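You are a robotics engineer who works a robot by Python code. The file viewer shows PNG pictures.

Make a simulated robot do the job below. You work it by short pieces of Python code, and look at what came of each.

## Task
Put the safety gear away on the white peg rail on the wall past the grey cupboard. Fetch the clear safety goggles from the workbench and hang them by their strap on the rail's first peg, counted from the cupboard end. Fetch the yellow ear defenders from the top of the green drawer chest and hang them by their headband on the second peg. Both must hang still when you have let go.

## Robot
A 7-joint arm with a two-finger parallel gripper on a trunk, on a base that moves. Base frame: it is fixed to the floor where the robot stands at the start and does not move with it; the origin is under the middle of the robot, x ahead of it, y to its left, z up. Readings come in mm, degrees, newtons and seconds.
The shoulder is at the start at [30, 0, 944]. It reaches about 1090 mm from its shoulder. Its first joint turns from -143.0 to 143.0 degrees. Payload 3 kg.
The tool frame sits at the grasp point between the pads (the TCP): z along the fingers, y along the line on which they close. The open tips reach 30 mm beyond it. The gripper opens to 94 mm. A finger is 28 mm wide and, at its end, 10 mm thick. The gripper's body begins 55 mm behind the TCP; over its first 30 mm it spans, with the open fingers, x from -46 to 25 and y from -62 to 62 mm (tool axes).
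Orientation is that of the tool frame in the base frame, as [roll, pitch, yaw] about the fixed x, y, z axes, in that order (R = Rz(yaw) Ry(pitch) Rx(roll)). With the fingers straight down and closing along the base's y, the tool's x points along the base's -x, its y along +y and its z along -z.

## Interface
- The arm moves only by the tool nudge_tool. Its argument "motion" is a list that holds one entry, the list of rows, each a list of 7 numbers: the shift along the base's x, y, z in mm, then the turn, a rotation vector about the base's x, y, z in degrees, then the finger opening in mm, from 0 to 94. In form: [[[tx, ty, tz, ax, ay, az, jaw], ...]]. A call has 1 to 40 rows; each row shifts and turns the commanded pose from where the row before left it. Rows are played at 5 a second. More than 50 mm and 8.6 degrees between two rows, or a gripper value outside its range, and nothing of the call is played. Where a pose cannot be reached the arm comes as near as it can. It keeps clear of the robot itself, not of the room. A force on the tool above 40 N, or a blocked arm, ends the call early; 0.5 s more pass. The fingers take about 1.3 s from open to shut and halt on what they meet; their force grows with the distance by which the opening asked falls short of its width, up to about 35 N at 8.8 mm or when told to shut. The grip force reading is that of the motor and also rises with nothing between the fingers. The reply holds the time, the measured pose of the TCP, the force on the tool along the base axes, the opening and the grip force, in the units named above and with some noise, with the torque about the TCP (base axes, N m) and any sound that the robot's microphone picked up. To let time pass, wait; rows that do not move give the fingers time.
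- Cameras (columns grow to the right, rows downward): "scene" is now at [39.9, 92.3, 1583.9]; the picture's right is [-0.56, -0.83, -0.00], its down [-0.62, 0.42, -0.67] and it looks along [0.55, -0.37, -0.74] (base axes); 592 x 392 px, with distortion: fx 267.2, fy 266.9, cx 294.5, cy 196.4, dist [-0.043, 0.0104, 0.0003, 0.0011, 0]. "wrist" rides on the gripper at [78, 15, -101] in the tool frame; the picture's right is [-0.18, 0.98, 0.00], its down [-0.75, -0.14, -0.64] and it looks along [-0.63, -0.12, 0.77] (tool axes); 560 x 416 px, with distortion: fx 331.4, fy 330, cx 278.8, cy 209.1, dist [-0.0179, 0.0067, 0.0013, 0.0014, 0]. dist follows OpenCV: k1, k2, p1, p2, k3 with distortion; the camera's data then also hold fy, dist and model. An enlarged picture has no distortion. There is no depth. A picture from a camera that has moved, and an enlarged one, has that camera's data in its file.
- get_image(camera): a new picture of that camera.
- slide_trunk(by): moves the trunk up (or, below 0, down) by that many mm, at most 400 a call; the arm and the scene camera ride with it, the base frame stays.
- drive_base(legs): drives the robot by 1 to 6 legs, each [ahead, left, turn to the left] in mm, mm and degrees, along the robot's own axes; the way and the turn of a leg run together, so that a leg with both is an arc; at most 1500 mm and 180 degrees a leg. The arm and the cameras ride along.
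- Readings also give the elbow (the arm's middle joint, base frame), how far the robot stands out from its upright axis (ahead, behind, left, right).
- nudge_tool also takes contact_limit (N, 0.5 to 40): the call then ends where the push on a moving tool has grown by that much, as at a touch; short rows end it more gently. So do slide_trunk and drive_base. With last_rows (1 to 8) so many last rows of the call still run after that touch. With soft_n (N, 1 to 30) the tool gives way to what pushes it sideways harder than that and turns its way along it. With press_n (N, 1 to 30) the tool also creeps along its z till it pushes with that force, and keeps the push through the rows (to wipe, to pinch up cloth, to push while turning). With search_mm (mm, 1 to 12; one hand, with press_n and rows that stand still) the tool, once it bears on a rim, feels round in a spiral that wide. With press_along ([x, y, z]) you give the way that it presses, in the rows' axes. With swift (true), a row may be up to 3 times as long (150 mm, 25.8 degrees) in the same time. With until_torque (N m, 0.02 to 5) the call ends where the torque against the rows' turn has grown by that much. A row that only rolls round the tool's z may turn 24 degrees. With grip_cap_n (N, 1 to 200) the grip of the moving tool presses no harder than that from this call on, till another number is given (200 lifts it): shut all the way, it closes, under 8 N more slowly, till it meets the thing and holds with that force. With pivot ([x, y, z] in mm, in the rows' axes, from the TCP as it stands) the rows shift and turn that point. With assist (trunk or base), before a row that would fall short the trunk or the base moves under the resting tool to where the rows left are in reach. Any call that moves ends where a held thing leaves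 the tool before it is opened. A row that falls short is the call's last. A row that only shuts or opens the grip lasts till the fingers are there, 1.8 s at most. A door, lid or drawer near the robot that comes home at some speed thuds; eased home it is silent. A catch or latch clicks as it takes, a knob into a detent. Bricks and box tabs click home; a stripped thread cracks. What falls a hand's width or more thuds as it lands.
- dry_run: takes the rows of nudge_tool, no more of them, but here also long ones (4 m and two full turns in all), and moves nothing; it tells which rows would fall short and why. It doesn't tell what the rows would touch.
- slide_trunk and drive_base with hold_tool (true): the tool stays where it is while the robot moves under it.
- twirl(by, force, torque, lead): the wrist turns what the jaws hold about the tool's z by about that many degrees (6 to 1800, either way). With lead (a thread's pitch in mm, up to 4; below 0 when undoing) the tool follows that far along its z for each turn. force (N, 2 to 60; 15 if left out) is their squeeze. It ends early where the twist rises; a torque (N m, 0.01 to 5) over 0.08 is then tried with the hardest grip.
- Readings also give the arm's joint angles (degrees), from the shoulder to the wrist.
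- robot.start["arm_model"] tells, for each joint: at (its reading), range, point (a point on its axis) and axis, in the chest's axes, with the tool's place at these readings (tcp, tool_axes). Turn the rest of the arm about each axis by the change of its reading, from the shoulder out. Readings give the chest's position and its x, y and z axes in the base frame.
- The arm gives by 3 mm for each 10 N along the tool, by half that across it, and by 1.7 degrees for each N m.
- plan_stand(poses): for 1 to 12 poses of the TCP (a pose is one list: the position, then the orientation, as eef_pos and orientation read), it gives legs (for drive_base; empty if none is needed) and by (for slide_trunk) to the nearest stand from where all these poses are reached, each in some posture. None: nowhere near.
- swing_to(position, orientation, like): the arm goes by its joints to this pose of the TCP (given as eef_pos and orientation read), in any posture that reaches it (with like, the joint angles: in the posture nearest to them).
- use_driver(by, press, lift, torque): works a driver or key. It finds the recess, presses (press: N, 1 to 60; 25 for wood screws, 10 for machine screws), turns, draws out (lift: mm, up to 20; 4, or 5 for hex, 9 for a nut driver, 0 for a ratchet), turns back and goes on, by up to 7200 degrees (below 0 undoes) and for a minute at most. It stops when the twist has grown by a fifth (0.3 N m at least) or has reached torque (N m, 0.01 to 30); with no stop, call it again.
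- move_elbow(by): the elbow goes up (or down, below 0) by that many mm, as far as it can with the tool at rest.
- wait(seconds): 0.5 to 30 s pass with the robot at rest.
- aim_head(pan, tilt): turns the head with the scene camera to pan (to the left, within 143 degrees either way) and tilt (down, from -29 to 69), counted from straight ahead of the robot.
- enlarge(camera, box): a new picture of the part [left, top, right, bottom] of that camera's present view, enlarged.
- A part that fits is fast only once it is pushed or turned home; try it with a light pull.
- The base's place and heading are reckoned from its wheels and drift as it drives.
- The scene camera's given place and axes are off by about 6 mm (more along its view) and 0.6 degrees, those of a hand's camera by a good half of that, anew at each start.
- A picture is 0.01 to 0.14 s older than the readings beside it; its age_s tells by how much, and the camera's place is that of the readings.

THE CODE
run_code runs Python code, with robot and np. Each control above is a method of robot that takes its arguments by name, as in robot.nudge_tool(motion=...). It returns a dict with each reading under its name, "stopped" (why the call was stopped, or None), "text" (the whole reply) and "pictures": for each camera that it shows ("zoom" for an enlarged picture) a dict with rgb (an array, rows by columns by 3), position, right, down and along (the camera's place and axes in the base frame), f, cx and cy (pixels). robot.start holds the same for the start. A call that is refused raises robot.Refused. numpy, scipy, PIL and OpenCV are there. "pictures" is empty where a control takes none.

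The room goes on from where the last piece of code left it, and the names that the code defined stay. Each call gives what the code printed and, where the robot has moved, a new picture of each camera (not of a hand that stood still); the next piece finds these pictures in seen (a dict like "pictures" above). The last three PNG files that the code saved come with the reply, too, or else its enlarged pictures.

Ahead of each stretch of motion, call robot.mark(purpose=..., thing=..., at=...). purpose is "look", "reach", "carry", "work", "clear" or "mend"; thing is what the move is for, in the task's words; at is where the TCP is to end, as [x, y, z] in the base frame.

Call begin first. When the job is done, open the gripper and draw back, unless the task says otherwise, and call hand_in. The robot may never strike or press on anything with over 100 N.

Request:
begin()

```text
The code runs in /workdir/runs/start0.
clock: 0.0
eef_pos: [229.3, -300.5, 1138.5]
orientation: [179.9, 0.0, 179.9]
ft_force: [-0.4, 0.2, 0.9]
torque: [-0.04, 0.02, -0.05]
gripper_width: 94.0
grip_force: 0.1
joint angles: [54.7, 0.3, 1.9, 26.7, -4.0, 24.2, -53.5]
elbow: [108.4, -137.1, 1478.9]
trunk travel left (down, up): [-36.0, 354.0]
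robot x, y, heading: [5.5, -0.5, -0.0]
stands out: [297.0, 265.0, 235.0, 369.0]
chest position: [0.2, -0.9, 1027.5]
chest axes: [[1.0, 0.0, -0.0008], [0.0, 1.0, 0.0009], [0.0008, -0.0009, 1.0]]
head pan, tilt: [-34.1, 47.9]
at 0 s; pictures: scene, wrist
```

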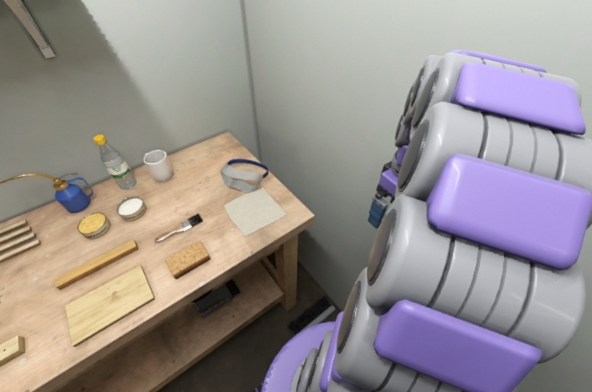

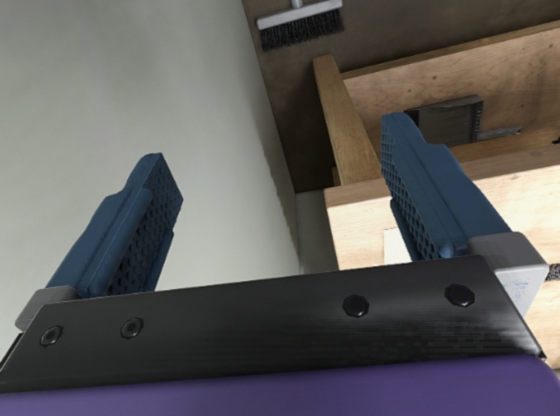

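```python
import json
for k,v in robot.start.items():
    if k!='pictures': print(k, v)
print({k:(v if k!='rgb' else v.shape) for k,v in robot.start['pictures']['scene'].items()})
r=robot.enlarge(camera='scene', box=[200,135,300,215])
print({k:(v if k!='rgb' else v.shape) for k,v in r['pictures']['zoom'].items()})
```

```text
stopped None
text clock: 0.0
eef_pos: [229.3, -300.5, 1138.5]
orientation: [179.9, 0.0, 179.9]
ft_force: [-0.4, 0.2, 0.9]
torque: [-0.04, 0.02, -0.05]
gripper_width: 94.0
grip_force: 0.1
joint angles: [54.7, 0.3, 1.9, 26.7, -4.0, 24.2, -53.5]
elbow: [108.4, -137.1, 1478.9]
trunk travel left (down, up): [-36.0, 354.0]
robot x, y, heading: [5.5, -0.5, -0.0]
stands out: [297.0, 265.0, 235.0, 369.0]
chest position: [0.2, -0.9, 1027.5]
chest axes: [[1.0, 0.0, -0.0008], [0.0, 1.0, 0.0009], [0.0008, -0.0009, 1.0]]
head pan, tilt: [-34.1, 47.9]
clock 0.0
eef_pos [229.3, -300.5, 1138.5]
orientation [179.9, 0.0, 179.9]
ft_force [-0.4, 0.2, 0.9]
torque [-0.04, 0.02, -0.05]
gripper_width 94.0
grip_force 0.1
joint angles [54.7, 0.3, 1.9, 26.7, -4.0, 24.2, -53.5]
elbow [108.4, -137.1, 1478.9]
trunk travel left (down, up) [-36.0, 354.0]
robot x, y, heading [5.5, -0.5, -0.0]
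stands out [297.0, 265.0, 235.0, 369.0]
chest position [0.2, -0.9, 1027.5]
chest axes [[1.0, 0.0, -0.0008], [0.0, 1.0, 0.0009], [0.0008, -0.0009, 1.0]]
head pan, tilt [-34.1, 47.9]
arm_model {'at': [54.65, 0.27, 1.92, 26.67, -4.02, 24.18, -53.5], 'range': [[-141.0, 141.0], [-24.0, 37.0], [-36.0, 36.0], [-17.0, 37.0], [-164.0, 164.0], [-39.0, 39.0], [-172.0, 172.0]], 'point': [[29.2, 0.8, -84.1], [29.6, 0.2, 137.3], [28.8, -2.6, 273.6], [108.4, -135.9, 452.8], [147.1, -188.2, 432.4], [228.7, -298.4, 306.8], [228.7, -298.4, 246.8]], 'axis': [[0.0008, -0.0009, -1.0], [2.447, 1.7356, 0.0005], [1.157, -1.6312, -0.0261], [3.2573, 2.3061, 0.2679], [0.5676, -0.767, -0.299], [2.4116, 1.7845, 0.0004], [0.0006, -0.0006, -1.0]], 'slides': [False, False, False, False, False, False, False], 'tcp': [228.8, -298.5, 111.8], 'tool_axes': [[-1.0, 0.0, -0.0006], [0.0, 1.0, -0.0006], [0.0006, -0.0006, -1.0]]}
{'position': array([  39.9,   92.3, 1583.9]), 'right': array([-5.600e-01, -8.285e-01, -3.000e-04]), 'down': array([-0.6157,  0.4163, -0.6691]), 'along': array([ 0.5544, -0.3745, -0.7432]), 'f': 267.2, 'cx': 294.5, 'cy': 196.4, 'fy': 266.9, 'dist': array([-0.043 ,  0.0104,  0.0003,  0.0011,  0.    ]), 'model': 'radial', 'age_s': 0.137, 'rgb': (392, 592, 3)}
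{'position': array([  39.9,   92.3, 1583.9]), 'right': array([-5.600e-01, -8.285e-01, -3.000e-04]), 'down': array([-0.6157,  0.4163, -0.6691]), 'along': array([ 0.5544, -0.3745, -0.7432]), 'f': 1300.1, 'cx': 514.4, 'cy': 301.4, 'age_s': 0.137, 'rgb': (393, 592, 3)}
at 0 s; pictures: 002_zoom.png
```

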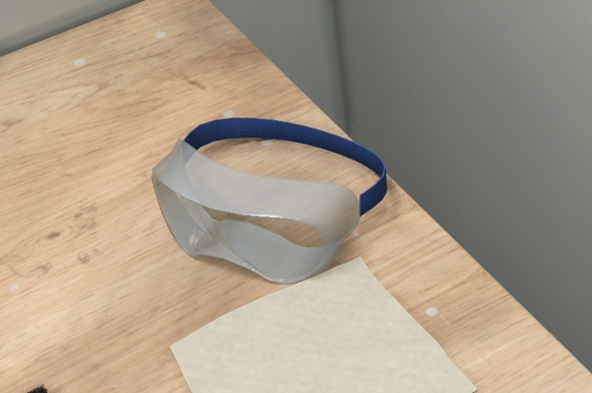

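```python
import cv2
from PIL import Image
from scipy.spatial.transform import Rotation as Rot
P={}
P['s0']=robot.start['pictures']['scene']; P['w0']=robot.start['pictures']['wrist']; P['z0']=r['pictures']['zoom']
def ray(p,u,v):
    if 'dist' in p and p.get('dist') is not None:
        K=np.array([[p['f'],0,p['cx']],[0,p.get('fy',p['f']),p['cy']],[0,0,1.]])
        x,y=cv2.undistortPoints(np.array([[[u,v]]],float),K,np.array(p['dist'],float))[0,0]
    else:
        x=(u-p['cx'])/p['f']; y=(v-p['cy'])/p.get('fy',p['f'])
    d=np.array(p['right'])*x+np.array(p['down'])*y+np.array(p['along'])
    return np.array(p['position'],float), d/np.linalg.norm(d)
def onz(p,u,v,z):
    o,d=ray(p,u,v); return o+d*(z-o[2])/d[2]
def onplane(p,u,v,p0,n):
    o,d=ray(p,u,v); n=np.array(n,float); return o+d*((np.array(p0)-o)@n)/(d@n)
def proj(p,X):
    X=np.atleast_2d(np.array(X,float))-np.array(p['position'])
    c=np.stack([X@p['right'],X@p['down'],X@p['along']],1)
    K=np.array([[p['f'],0,p['cx']],[0,p.get('fy',p['f']),p['cy']],[0,0,1.]])
    d=np.array(p['dist'],float) if p.get('dist') is not None else np.zeros(5)
    return cv2.projectPoints(c,np.zeros(3),np.zeros(3),K,d)[0][:,0]
def tri(obs):
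    A=np.zeros((3,3));b=np.zeros(3);R=[]
    for p,u,v in obs:
        o,d=ray(p,u,v);M=np.eye(3)-np.outer(d,d);A+=M;b+=M@o;R.append((o,M))
    X=np.linalg.solve(A,b)
    return X,[round(float(np.linalg.norm(M@(X-o))),1) for o,M in R]
def save(p,name,s=1):
    im=Image.fromarray(np.array(p['rgb']).astype(np.uint8))
    if s!=1: im=im.resize((int(im.width*s),int(im.height*s)),Image.LANCZOS)
    im.save(name)
np.set_printoptions(precision=1,suppress=True)
robot.mark(purpose='look',thing='peg rail and green drawer chest',at=[229,-300,1138])
r=robot.aim_head(pan=35,tilt=25)
print(r['text']); P['s1']=r['pictures']['scene'] if 'scene' in r['pictures'] else robot.get_image(camera='scene')['pictures']['scene']
save(P['s1'],'a.png',1.5)
r=robot.aim_head(pan=115,tilt=25)
P['s2']=r['pictures']['scene'] if 'scene' in r['pictures'] else robot.get_image(camera='scene')['pictures']['scene']
save(P['s2'],'b.png',1.5)
```

```text
clock: 1.8
eef_pos: [229.4, -300.8, 1138.2]
orientation: [179.9, 0.0, 179.9]
ft_force: [-0.7, 0.3, 0.2]
torque: [-0.01, -0.03, -0.01]
gripper_width: 94.0
grip_force: 0.1
joint angles: [54.7, 0.3, 1.9, 26.7, -4.0, 24.2, -53.5]
elbow: [108.8, -140.0, 1478.0]
trunk travel left (down, up): [-36.0, 354.0]
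robot x, y, heading: [5.5, -0.5, -0.0]
stands out: [298.0, 265.0, 262.0, 370.0]
chest position: [0.2, -0.8, 1027.5]
chest axes: [[1.0, 0.0, -0.0008], [0.0, 1.0, 0.0008], [0.0008, -0.0008, 1.0]]
head pan, tilt: [35.1, 25.1]
at 4 s; pictures: scene, wrist, a.png, b.png
```

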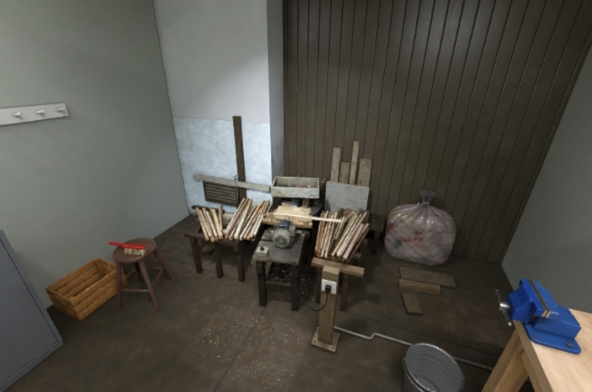

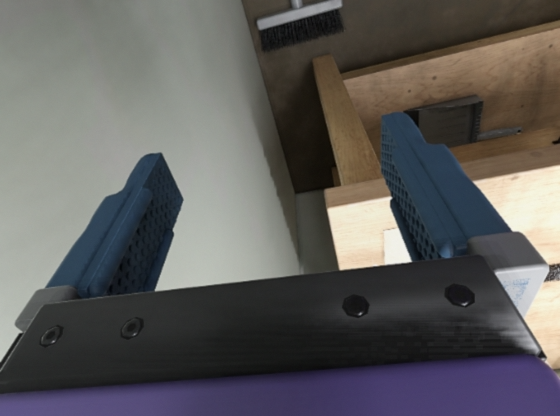

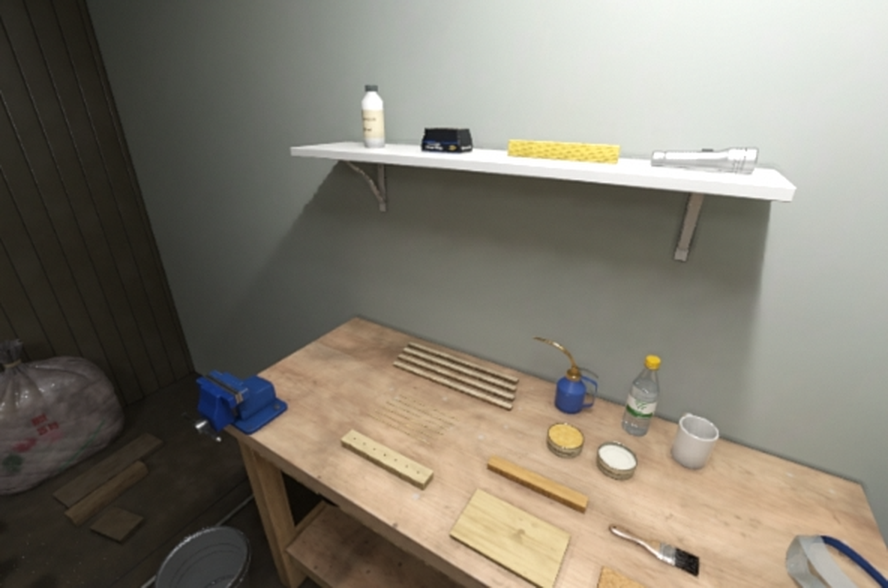

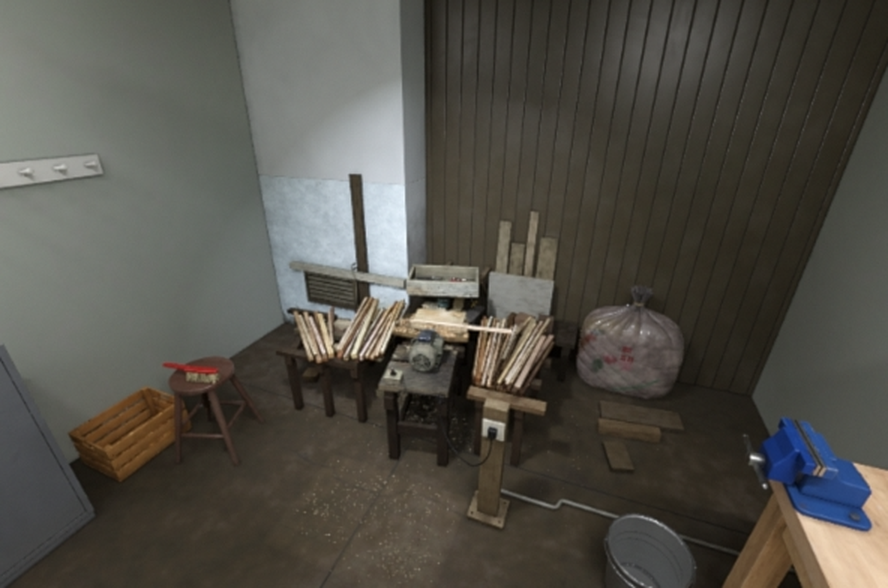

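```python
def img(cam='scene'):
    return robot.get_image(camera=cam)['pictures'][cam]
def zoom(box,cam='scene'):
    return robot.enlarge(camera=cam,box=[int(b) for b in box])['pictures']['zoom']
r=robot.aim_head(pan=143,tilt=25)
P['s3']=img(); save(P['s3'],'a.png',1.5)
print(P['s3']['position'])
```

```text
[-106.5  197.5 1620.5]
at 5 s; pictures: scene, wrist, a.png
```

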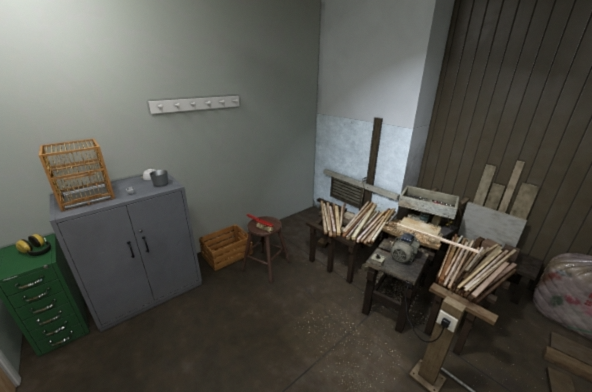

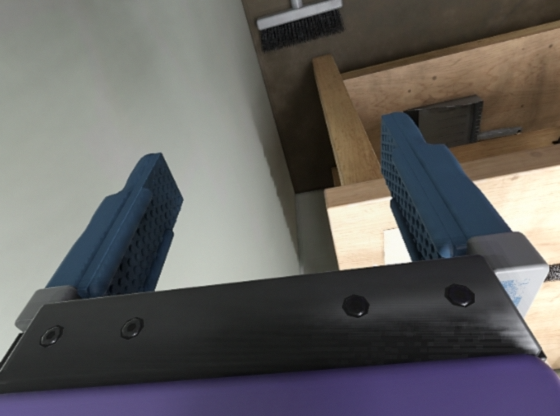

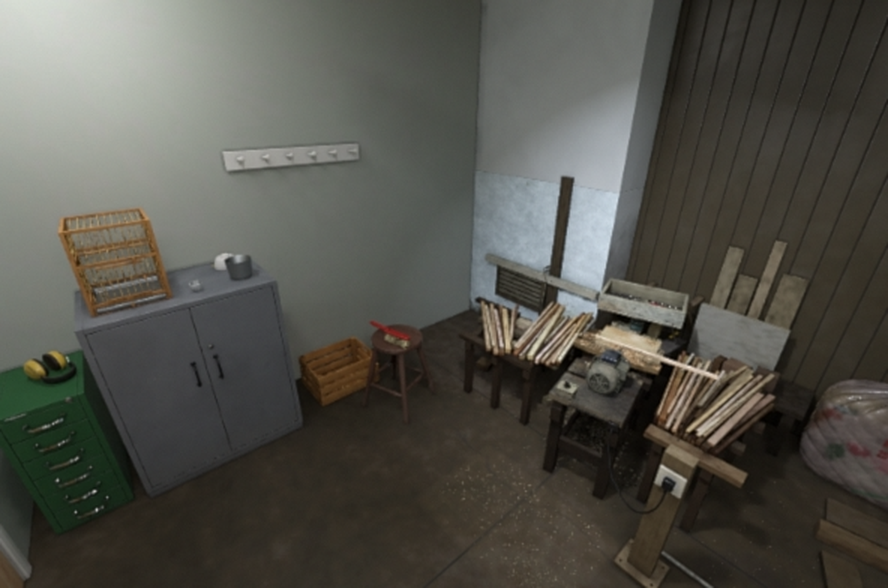

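```python
P['z_rail0']=zoom([140,75,250,135]); save(P['z_rail0'],'a.png',1.5)
P['z_ear0']=zoom([0,215,80,275]); save(P['z_ear0'],'b.png',1.5)
p=P['s3']
for n,(u,v) in dict(cupL=(152/1.5,496/1.5),cupR=(302/1.5,426/1.5),corner=(470/1.5,308/1.5),wallf=(425/1.5,328/1.5),chestL=(57/1.5,533/1.5),chestR=(134/1.5,499/1.5),stool1=(407/1.5,420/1.5),stool2=(364/1.5,406/1.5),stool3=(431/1.5,390/1.5),crate=(325/1.5,405/1.5),lathe=(548/1.5,470/1.5),lathe2=(597/1.5,497/1.5),t1=(468/1.5,392/1.5),t2=(524/1.5,423/1.5),post=(617/1.5,556/1.5),door=(28/1.5,575/1.5)).items():
    print(n,onz(p,u,v,0))
for k in ['s0','s1','s2','s3']: print(k,P[k]['position'])
# rail
for n,(u,v) in dict(peg1=(161,108),peg2=(178,106),peg6=(235,101)).items():
    print(n, tri([(P['s3'],u,v)]*1+[(P['s2'],62,110)])[0] if n=='peg6' else '', ray(p,u,v))
```

```text
cupL [-1919.2  -129.6     0. ]
cupR [-1952.7   603.8     0. ]
corner [-2500.6  2325.      0. ]
wallf [-2448.3  1798.6     0. ]
chestL [-1946.2  -478.9     0. ]
chestR [-1949.8  -199.9     0. ]
stool1 [-1639.3  1106.9    -0. ]
stool2 [-1895.3   964.5     0. ]
stool3 [-1776.6  1375.4     0. ]
crate [-2044.3   778.9     0. ]
lathe [-917.9 1471.6    0. ]
lathe2 [-677.8 1529.2    0. ]
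t1 [-1620.   1549.7     0. ]
t2 [-1216.9  1623.9     0. ]
post [-466.9 1353.3   -0. ]
door [-1789.7  -553.2    -0. ]
s0 [  39.9   92.3 1583.9]
s1 [  51.1  194.6 1620.4]
s2 [ -69.7  227.1 1620.5]
s3 [-106.5  197.5 1620.5]
peg1  (array([-106.5,  197.5, 1620.5]), array([-1. ,  0.2, -0.1]))
peg2  (array([-106.5,  197.5, 1620.5]), array([-1. ,  0.2, -0.1]))
peg6 [-3252.9  1673.8  1316.7] (array([-106.5,  197.5, 1620.5]), array([-0.9,  0.4, -0.1]))
at 5 s; pictures: a.png, b.png
```

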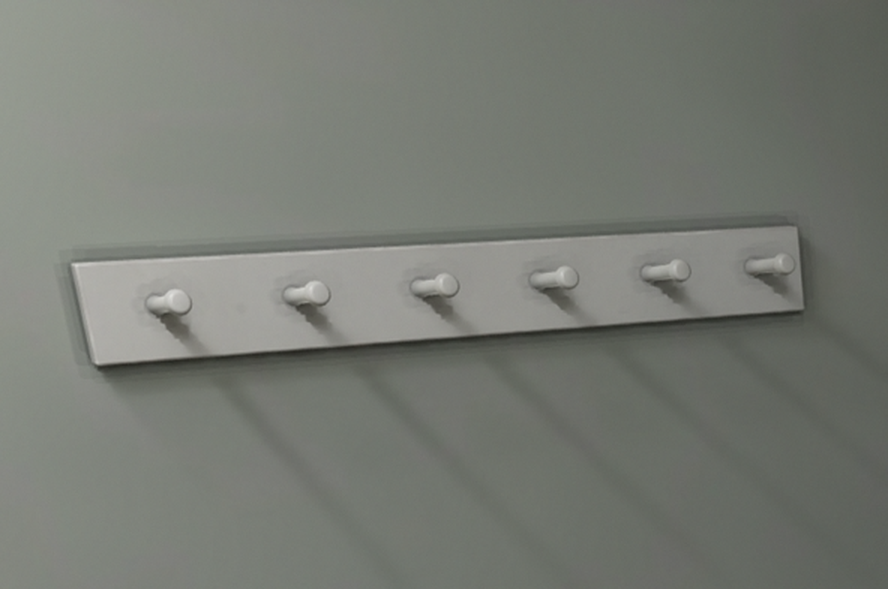

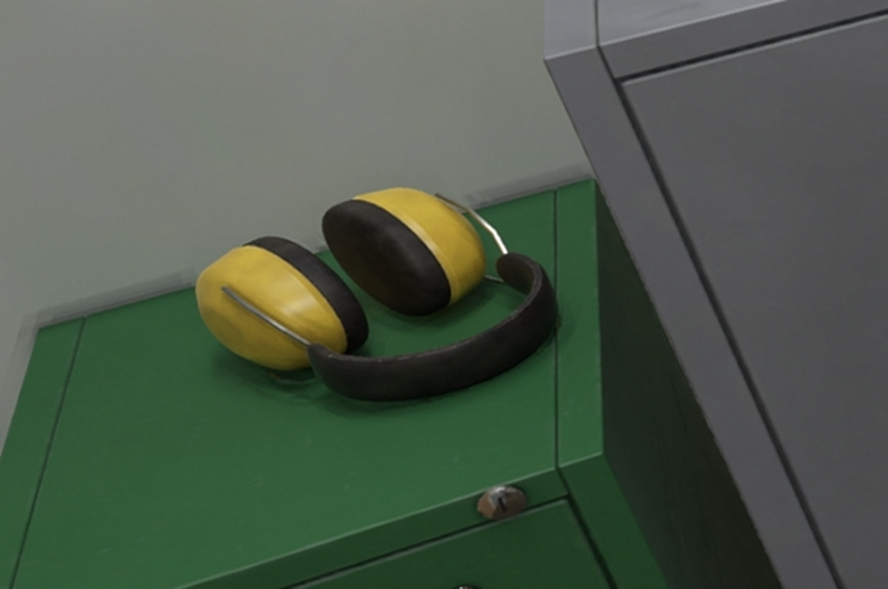

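```python
save(P['s0'],'a.png',2); save(P['w0'],'b.png',2)
print(tri([(P['s0'],314.5,215.5),(P['w0'],324,189)]))
print(tri([(P['s0'],228.5,130.5),(P['s1'],861/1.5,484/1.5)]))
for x in (-2350,-2400,-2450):
    print([onplane(P['z_rail0'],u/1.5,v/1.5,[x,0,0],[1,0,0]) for u,v in [(155,303),(293,295),(752,264),(72,263),(97,365),(797,226)]])
print(P['w0']['position'],P['w0']['right'],P['w0']['down'],P['w0']['along'])
```

```text
(array([ 460. , -277.5,  852.8]), [11.4, 11.4])
(array([1241.7, -292.1,  759. ]), [5.4, 5.4])
[array([-2350. ,   628.9,  1404.5]), array([-2350. ,   752. ,  1404.1]), array([-2350. ,  1231.2,  1406.8]), array([-2350. ,   566.9,  1443. ]), array([-2350. ,   568.9,  1353.7]), array([-2350. ,  1288.4,  1443.1])]
[array([-2400. ,   638.5,  1399.7]), array([-2400. ,   764.3,  1399.2]), array([-2400. ,  1254.2,  1402. ]), array([-2400. ,   575.2,  1439.1]), array([-2400. ,   577.2,  1347.7]), array([-2400. ,  1312.7,  1439.1])]
[array([-2450. ,   648.1,  1394.9]), array([-2450. ,   776.7,  1394.4]), array([-2450. ,  1277.3,  1397.3]), array([-2450. ,   583.4,  1435.1]), array([-2450. ,   585.4,  1341.8]), array([-2450. ,  1337. ,  1435.2])]
[ 153.3 -286.7 1240.3] [0.2 1.  0. ] [ 0.8 -0.1  0.6] [ 0.6 -0.1 -0.8]
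at 5 s; pictures: a.png, b.png
```

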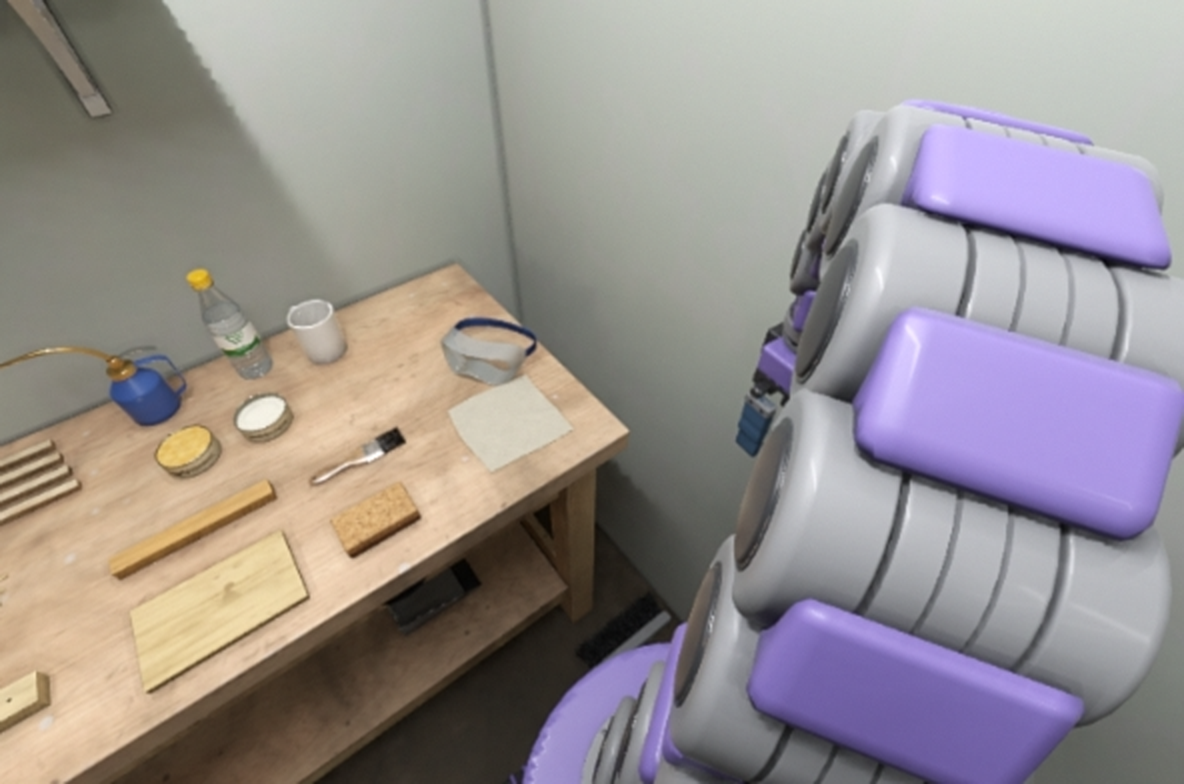

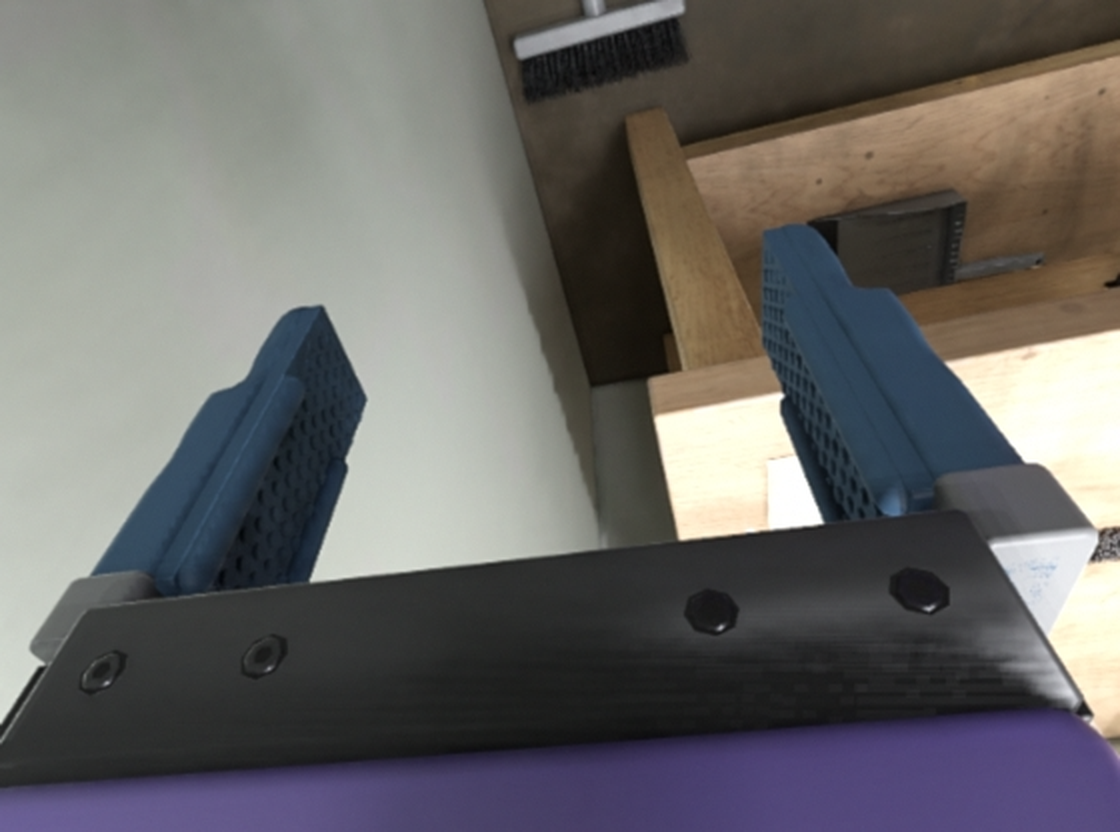

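```python
print(tri([(P['s0'],629/2-.25,432/2-.25),(P['w0'],654/2-.25,417/2-.25)]))
print(tri([(P['s0'],572/2-.25,428/2-.25),(P['w0'],767/2-.25,460/2-.25)]))
print(tri([(P['s0'],627/2-.25,448/2-.25),(P['w0'],648/2-.25,378/2-.25)]))
print('leg',onz(P['s0'],575/2,620/2,0),onz(P['w0'],664/2,108/2,0))
print('wall',onz(P['w0'],590/2,385/2,0),onz(P['w0'],485/2,0,0))
robot.mark(purpose='look',thing='clear safety goggles',at=[229,-300,1138])
r=robot.aim_head(pan=-15,tilt=42)
P['s4']=img(); print(P['s4']['position'])
g=onz(P['s0'],245,178,850); print(g); c=proj(P['s4'],g)[0]; print(c)
P['z1']=zoom([c[0]-50,c[1]-35,c[0]+50,c[1]+35]); save(P['z1'],'a.png',2); save(P['z0'],'b.png',2)
```

```text
(array([ 464.1, -274.3,  871.6]), [2.6, 2.6])
(array([ 518.8, -195.6,  878. ]), [0.8, 0.8])
(array([ 465.2, -273.9,  823.8]), [2.0, 2.0])
leg [ 509.4 -175.2    0. ] [ 505.2 -162.6    0. ]
wall [1086.  -384.7    0. ] [ 287.6 -430.4    0. ]
[  56.3  115.8 1592.7]
[ 778.  -170.4  850. ]
[317. 205.]
at 8 s; pictures: scene, wrist, a.png, b.png
```

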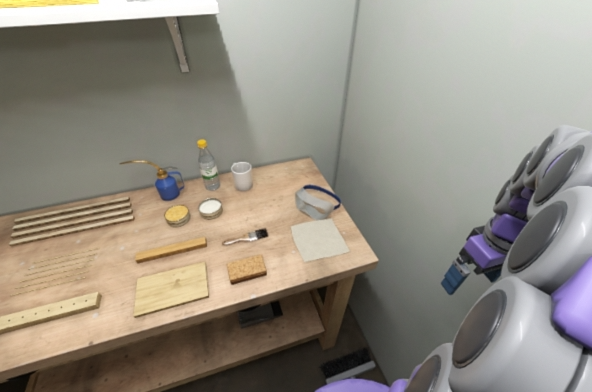

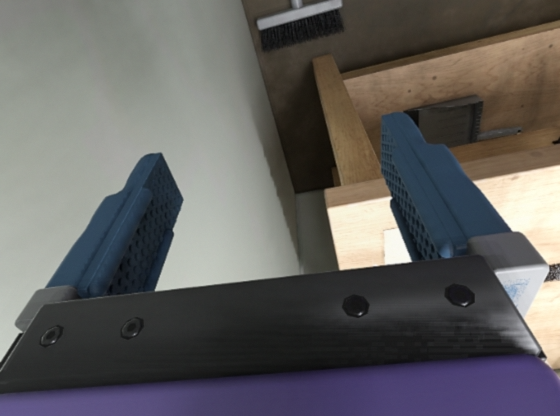

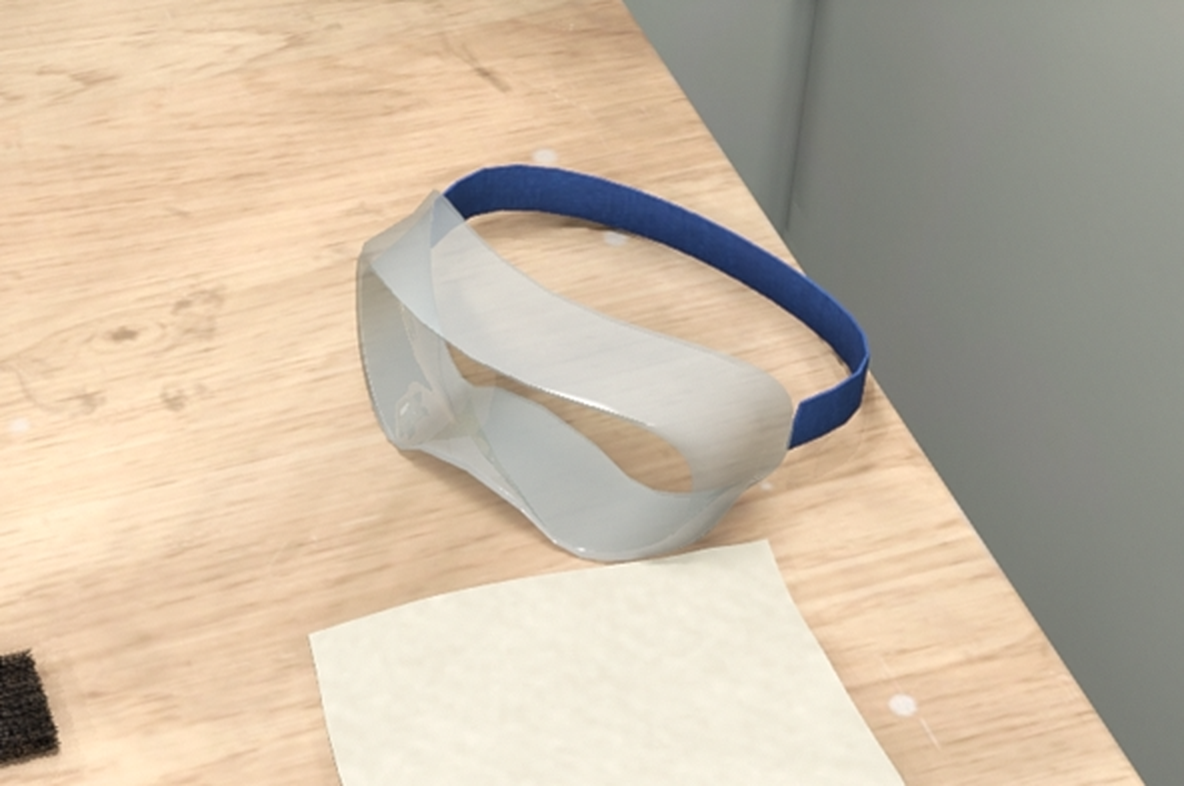

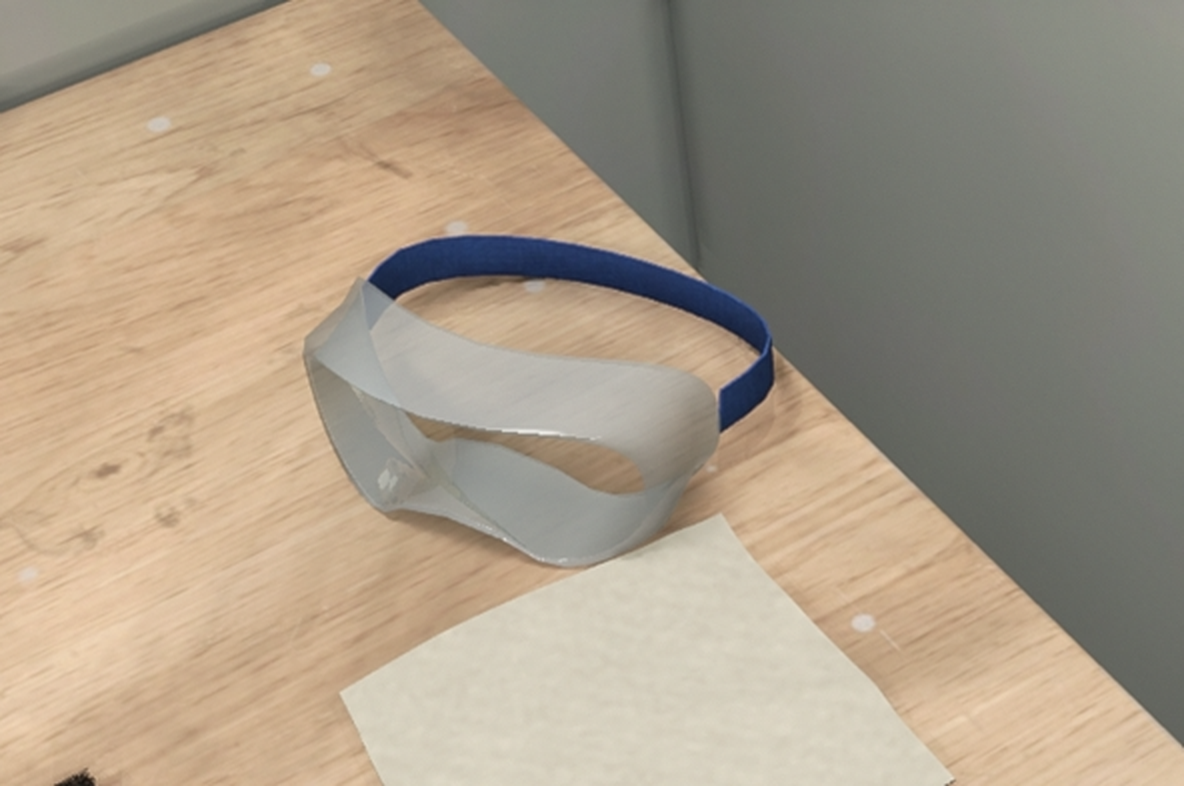

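```python
p=P['z1']
top=[(445,193),(480,170),(522,165),(590,172),(660,197),(740,238),(800,275),(850,315),(868,345),(858,375),(800,402)]
for z in (920,935):
    print(z); print(np.array([onz(p,u/2-.25,v/2-.25,z) for u,v in top]))
print('feet',onz(p,400/2,448/2,877),onz(p,590/2,558/2,877))
# vertical edge at the strap's end
a=onz(p,800/2,402/2,930)
for dz in (15,20,25): print(dz,proj(p,a-[0,0,dz])*2)
print('paper',[onz(p,u/2,v/2,876) for u,v in [(768,541),(309,634)]])
print('edge',[onz(p,u/2,v/2,875) for u,v in [(622,0),(1140,780)]])
P['z2']=zoom([292,180,346,224]); save(P['z2'],'a.png',2)
```

```text
920
[[ 819.8 -122.6  920. ]
 [ 828.7 -138.   920. ]
 [ 827.5 -153.2  920. ]
 [ 817.6 -175.2  920. ]
 [ 798.3 -194.4  920. ]
 [ 770.5 -213.7  920. ]
 [ 747.2 -226.6  920. ]
 [ 724.  -235.4  920. ]
 [ 708.8 -235.5  920. ]
 [ 696.2 -226.9  920. ]
 [ 689.3 -203.9  920. ]]
935
[[ 802.8 -117.2  935. ]
 [ 811.5 -132.4  935. ]
 [ 810.3 -147.2  935. ]
 [ 800.6 -168.7  935. ]
 [ 781.7 -187.5  935. ]
 [ 754.5 -206.4  935. ]
 [ 731.8 -219.   935. ]
 [ 709.1 -227.5  935. ]
 [ 694.2 -227.7  935. ]
 [ 682.  -219.2  935. ]
 [ 675.2 -196.8  935. ]]
feet [743.7 -85.4 877. ] [ 678.8 -131.5  877. ]
15 [[795.4 435.4]]
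20 [[793.9 446.4]]
25 [[792.4 457.3]]
paper [array([ 671.7, -190.7,  876. ]), array([671.6, -35.1, 876. ])]
edge [array([ 967.9, -241.5,  875. ]), array([ 549.9, -264.7,  875. ])]
at 8 s; pictures: a.png
```

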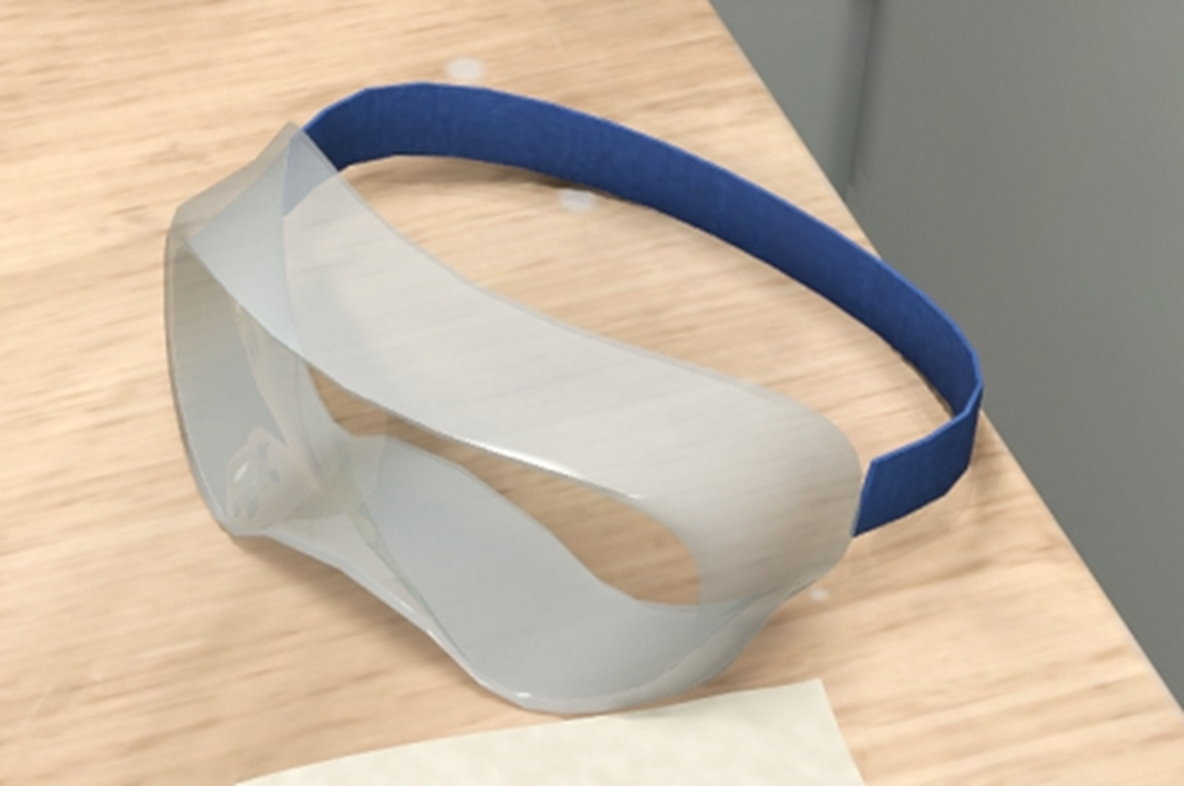

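```python
S={}
def upd(r):
    S['r']=r; S['p']=np.array(r['eef_pos'],float); S['R']=Rot.from_euler('xyz',r['orientation'],degrees=True); S['w']=r['gripper_width']
    return r
upd(r)
def brief(r):
    print({k:r.get(k) for k in ['clock','stopped','eef_pos','orientation','ft_force','torque','gripper_width','grip_force','joint angles','elbow','robot x, y, heading','trunk travel left (down, up)','stands out']})
    for l in r['text'].split('\n'):
        if l.split(':')[0] not in r: print('  >',l)
def Raxes(x=None,y=None,z=None):
    z=np.array(z,float); z/=np.linalg.norm(z)
    if x is not None:
        x=np.array(x,float); x-=z*(x@z); x/=np.linalg.norm(x); y=np.cross(z,x)
    else:
        y=np.array(y,float); y-=z*(y@z); y/=np.linalg.norm(y); x=np.cross(y,z)
    return Rot.from_matrix(np.stack([x,y,z],1))
def az(a): return np.array([np.cos(np.radians(a)),np.sin(np.radians(a)),0])
def path(wps,step=40,ang=7,p0=None,R0=None,w0=None,ease=True):
    """wps: list of (pos,Rot,jaw); smooth rows through them"""
    p=S['p'] if p0 is None else np.array(p0,float); R=S['R'] if R0 is None else R0; w=S.get('cw',94) if w0 is None else w0
    pts=[(p,R,w)]+[(np.array(a,float),b,c) for a,b,c in wps]
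    L=[max(np.linalg.norm(b[0]-a[0])/step,np.degrees((b[1]*a[1].inv()).magnitude())/ang,1e-3) for a,b in zip(pts,pts[1:])]
    T=np.r_[0,np.cumsum(L)]; n=int(np.ceil(T[-1]))+(2 if ease else 0)
    v=np.ones(n)
    if ease and n>=4: v[0]=v[-1]=.35; v[1]=v[-2]=.75
    s=np.cumsum(v)/v.sum()*T[-1]
    rows=[];pp,RR=p,R
    for t in s:
        i=min(np.searchsorted(T,t-1e-9)-1,len(L)-1); i=max(i,0); f=(t-T[i])/L[i]; a,b=pts[i],pts[i+1]
        q=a[0]+f*(b[0]-a[0]); Q=Rot.from_rotvec(f*(b[1]*a[1].inv()).as_rotvec())*a[1]; j=a[2]+f*(b[2]-a[2])
        rows.append([*map(float,q-pp),*map(float,np.degrees((Q*RR.inv()).as_rotvec())),float(np.clip(j,0,94))]); pp,RR=q,Q
    return rows
def go(rows,**k):
    r=upd(robot.nudge_tool(motion=[rows],**k)); S['cw']=rows[-1][6]; brief(r); return r
def dry(rows):
    r=robot.dry_run(motion=[rows]); print(r['text'])
Rg=Raxes(x=az(212),z=[0,0,-1])
rows=path([([765,-175,1050],Rg,50)])
print(len(rows)); dry(rows)
dry(path([([790,-185,1050],Rg,50),([790,-185,915],Rg,30)]))
```

```text
16
would fall short: row 14, 15, 16 (row 14: joint 6 at its end (1 is at the shoulder); short by 30.0 mm and 2.0 degrees; no clear posture reaches the last pose from here; it does with the base 100.0 mm ahead and 0.0 to the left; it does with the tool turned by [-3.0, -15.0, 0.0] degrees about the base axes; with assist the robot looks for a place from which the rows are in reach)
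would fall short: row 14, 15, 16 (row 14: joint 6 at its end (1 is at the shoulder); short by 40.0 mm and 2.0 degrees; no clear posture reaches the last pose from here; it does with the base 100.0 mm ahead and 0.0 to the left; it does with the tool turned by [-3.0, -15.0, 0.0] degrees about the base axes; with assist the robot looks for a place from which the rows are in reach)
at 8 s; pictures: scene, wrist
```

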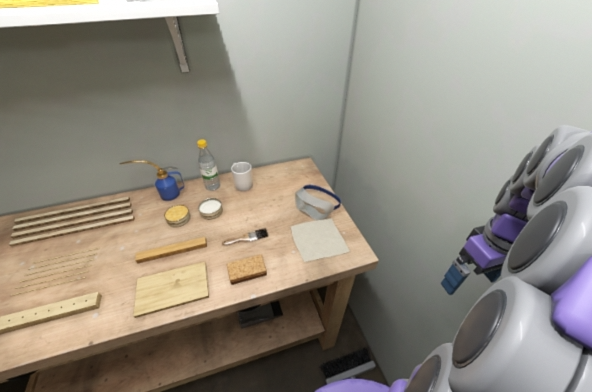

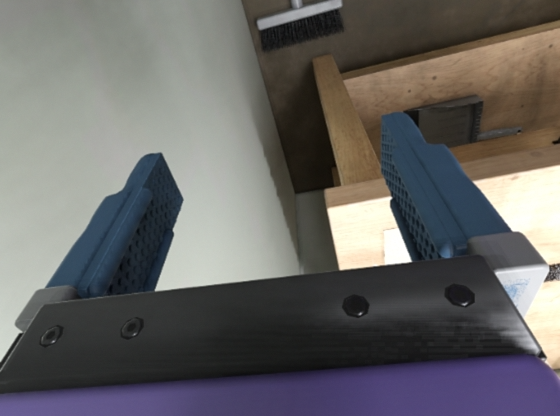

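```python
def pose(p,R): return [*map(float,p),*map(float,R.as_euler('xyz',degrees=True))]
for ps in ([pose([765,-175,1050],Rg),pose([790,-185,915],Rg)],[pose([800,-185,1060],Rg),pose([800,-185,905],Rg)],[pose([790,-185,915],Rg)]):
    r=robot.plan_stand(poses=ps); print(r['text'])
for dx in (80,100,120):
    dry(path([([790-dx,-185,1060],Rg,50),([790-dx,-185,905],Rg,30)]))
print('front edge',onz(P['s4'],379,262,875),onz(P['s4'],0,372,875))
```

```text
legs: [[150.0, 150.0, 0.0]]
by: 100.0
legs: [[150.0, 150.0, 0.0]]
by: 200.0
legs: [[150.0, 150.0, 0.0]]
by: 0.0
would fall short: row 14 (row 14: joint 6 at its end (1 is at the shoulder); short by 13.0 mm and 1.0 degrees; another posture of the arm reaches the last pose; with assist the robot looks for a place from which the rows are in reach)
every row is in reach
every row is in reach
front edge [ 455.5 -267.5  875. ] [403.4 751.5 875. ]
at 8 s; pictures: scene, wrist
```

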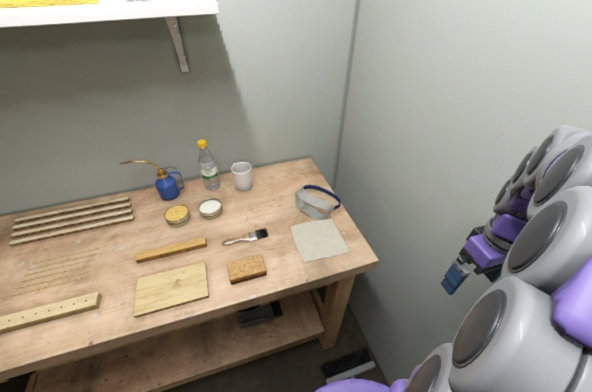

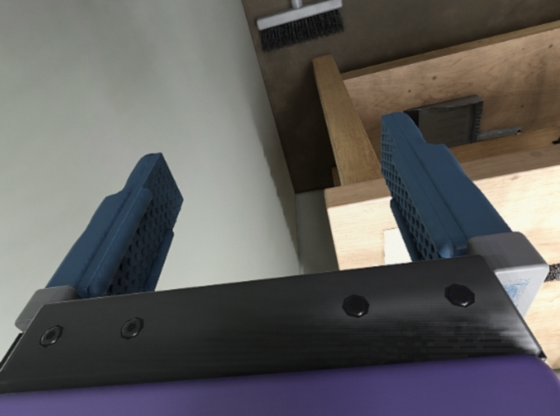

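```python
robot.mark(purpose='reach',thing='clear safety goggles',at=[765,-175,1040])
r=upd(robot.drive_base(legs=[[120,0,0]])); brief(r)
P['s5']=img(); c=proj(P['s5'],[750,-165,905])[0]
P['z3']=zoom([c[0]-36,c[1]-28,c[0]+36,c[1]+28]); save(P['z3'],'a.png',2)
rows=path([([765,-175,1040],Rg,50)]); dry(rows)
```

```text
{'clock': 13.3, 'stopped': 'stopped in leg 1: the robot was blocked (base on something outside, ahead, 0.05 m up); the commanded pose is now the measured one', 'eef_pos': [287.7, -301.7, 1138.2], 'orientation': [179.9, 0.0, 179.8], 'ft_force': [-0.1, -0.3, -0.5], 'torque': [0.01, -0.03, -0.05], 'gripper_width': 94.0, 'grip_force': 0.0, 'joint angles': [54.6, 0.3, 1.9, 26.7, -4.0, 24.2, -53.5], 'elbow': [167.4, -139.4, 1481.1], 'robot x, y, heading': [55.7, -0.6, -0.1], 'trunk travel left (down, up)': [-36.0, 354.0], 'stands out': [298.0, 280.0, 236.0, 369.0]}
every row is in reach
at 13 s; pictures: scene, wrist, a.png
```

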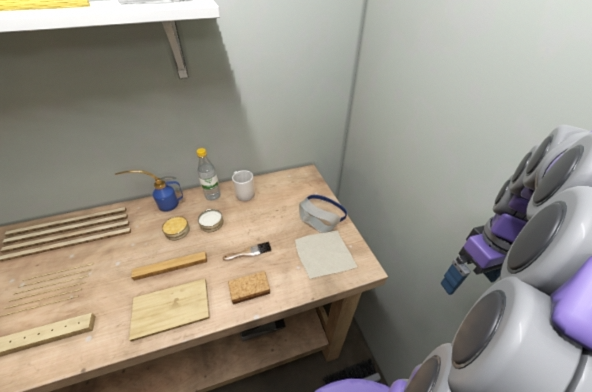

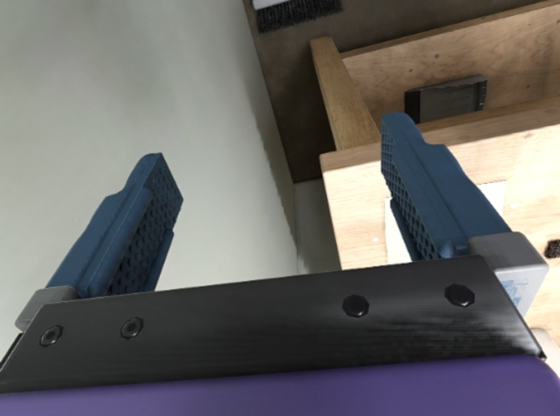

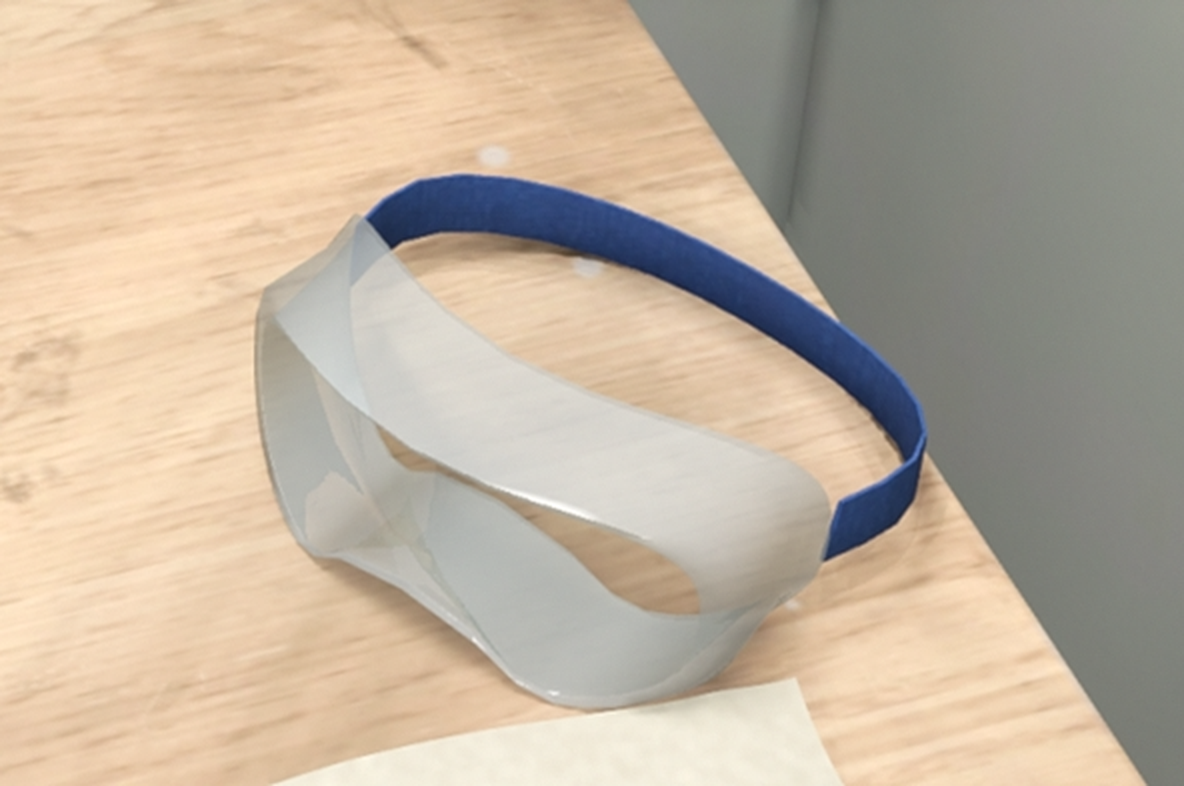

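```python
print(r['text'])
P['w1']=img('wrist')
robot.mark(purpose='look',thing='floor ahead of the base',at=[288,-302,1138])
r=upd(robot.aim_head(pan=-15,tilt=69)); 
P['s6']=img(); save(P['s6'],'a.png',2)
for n,(u,v) in dict(a=(263,50),b=(344,31)).items():
    X=onz(P['w0'],u,v,5); print(n,X,proj(P['w1'],X))
X=onz(P['w0'],332,54,0); print('leg',X,proj(P['w1'],X))
P['zz']=zoom([230,0,370,70],'wrist'); save(P['zz'],'b.png',1.5)
```

```text
clock: 13.3
eef_pos: [287.7, -301.7, 1138.2]
orientation: [179.9, 0.0, 179.8]
ft_force: [-0.1, -0.3, -0.5]
torque: [0.01, -0.03, -0.05]
gripper_width: 94.0
grip_force: 0.0
joint angles: [54.6, 0.3, 1.9, 26.7, -4.0, 24.2, -53.5]
elbow: [167.4, -139.4, 1481.1]
trunk travel left (down, up): [-36.0, 354.0]
robot x, y, heading: [55.7, -0.6, -0.1]
stands out: [298.0, 280.0, 236.0, 369.0]
chest position: [58.5, -1.8, 1028.1]
chest axes: [[1.0, -0.0023, -0.0011], [0.0023, 1.0, 0.0009], [0.0011, -0.0009, 1.0]]
head pan, tilt: [-15.0, 42.0]
stops so far: 1
stopped in leg 1: the robot was blocked (base on something outside, ahead, 0.05 m up); the commanded pose is now the measured one
a [ 446.1 -397.5    5. ] [[259.9  33.3]]
b [ 437.8 -117.3    5. ] [[343.3  13. ]]
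leg [ 505.2 -162.6    0. ] [[331.   37.5]]
at 15 s; pictures: scene, wrist, a.png, b.png
```

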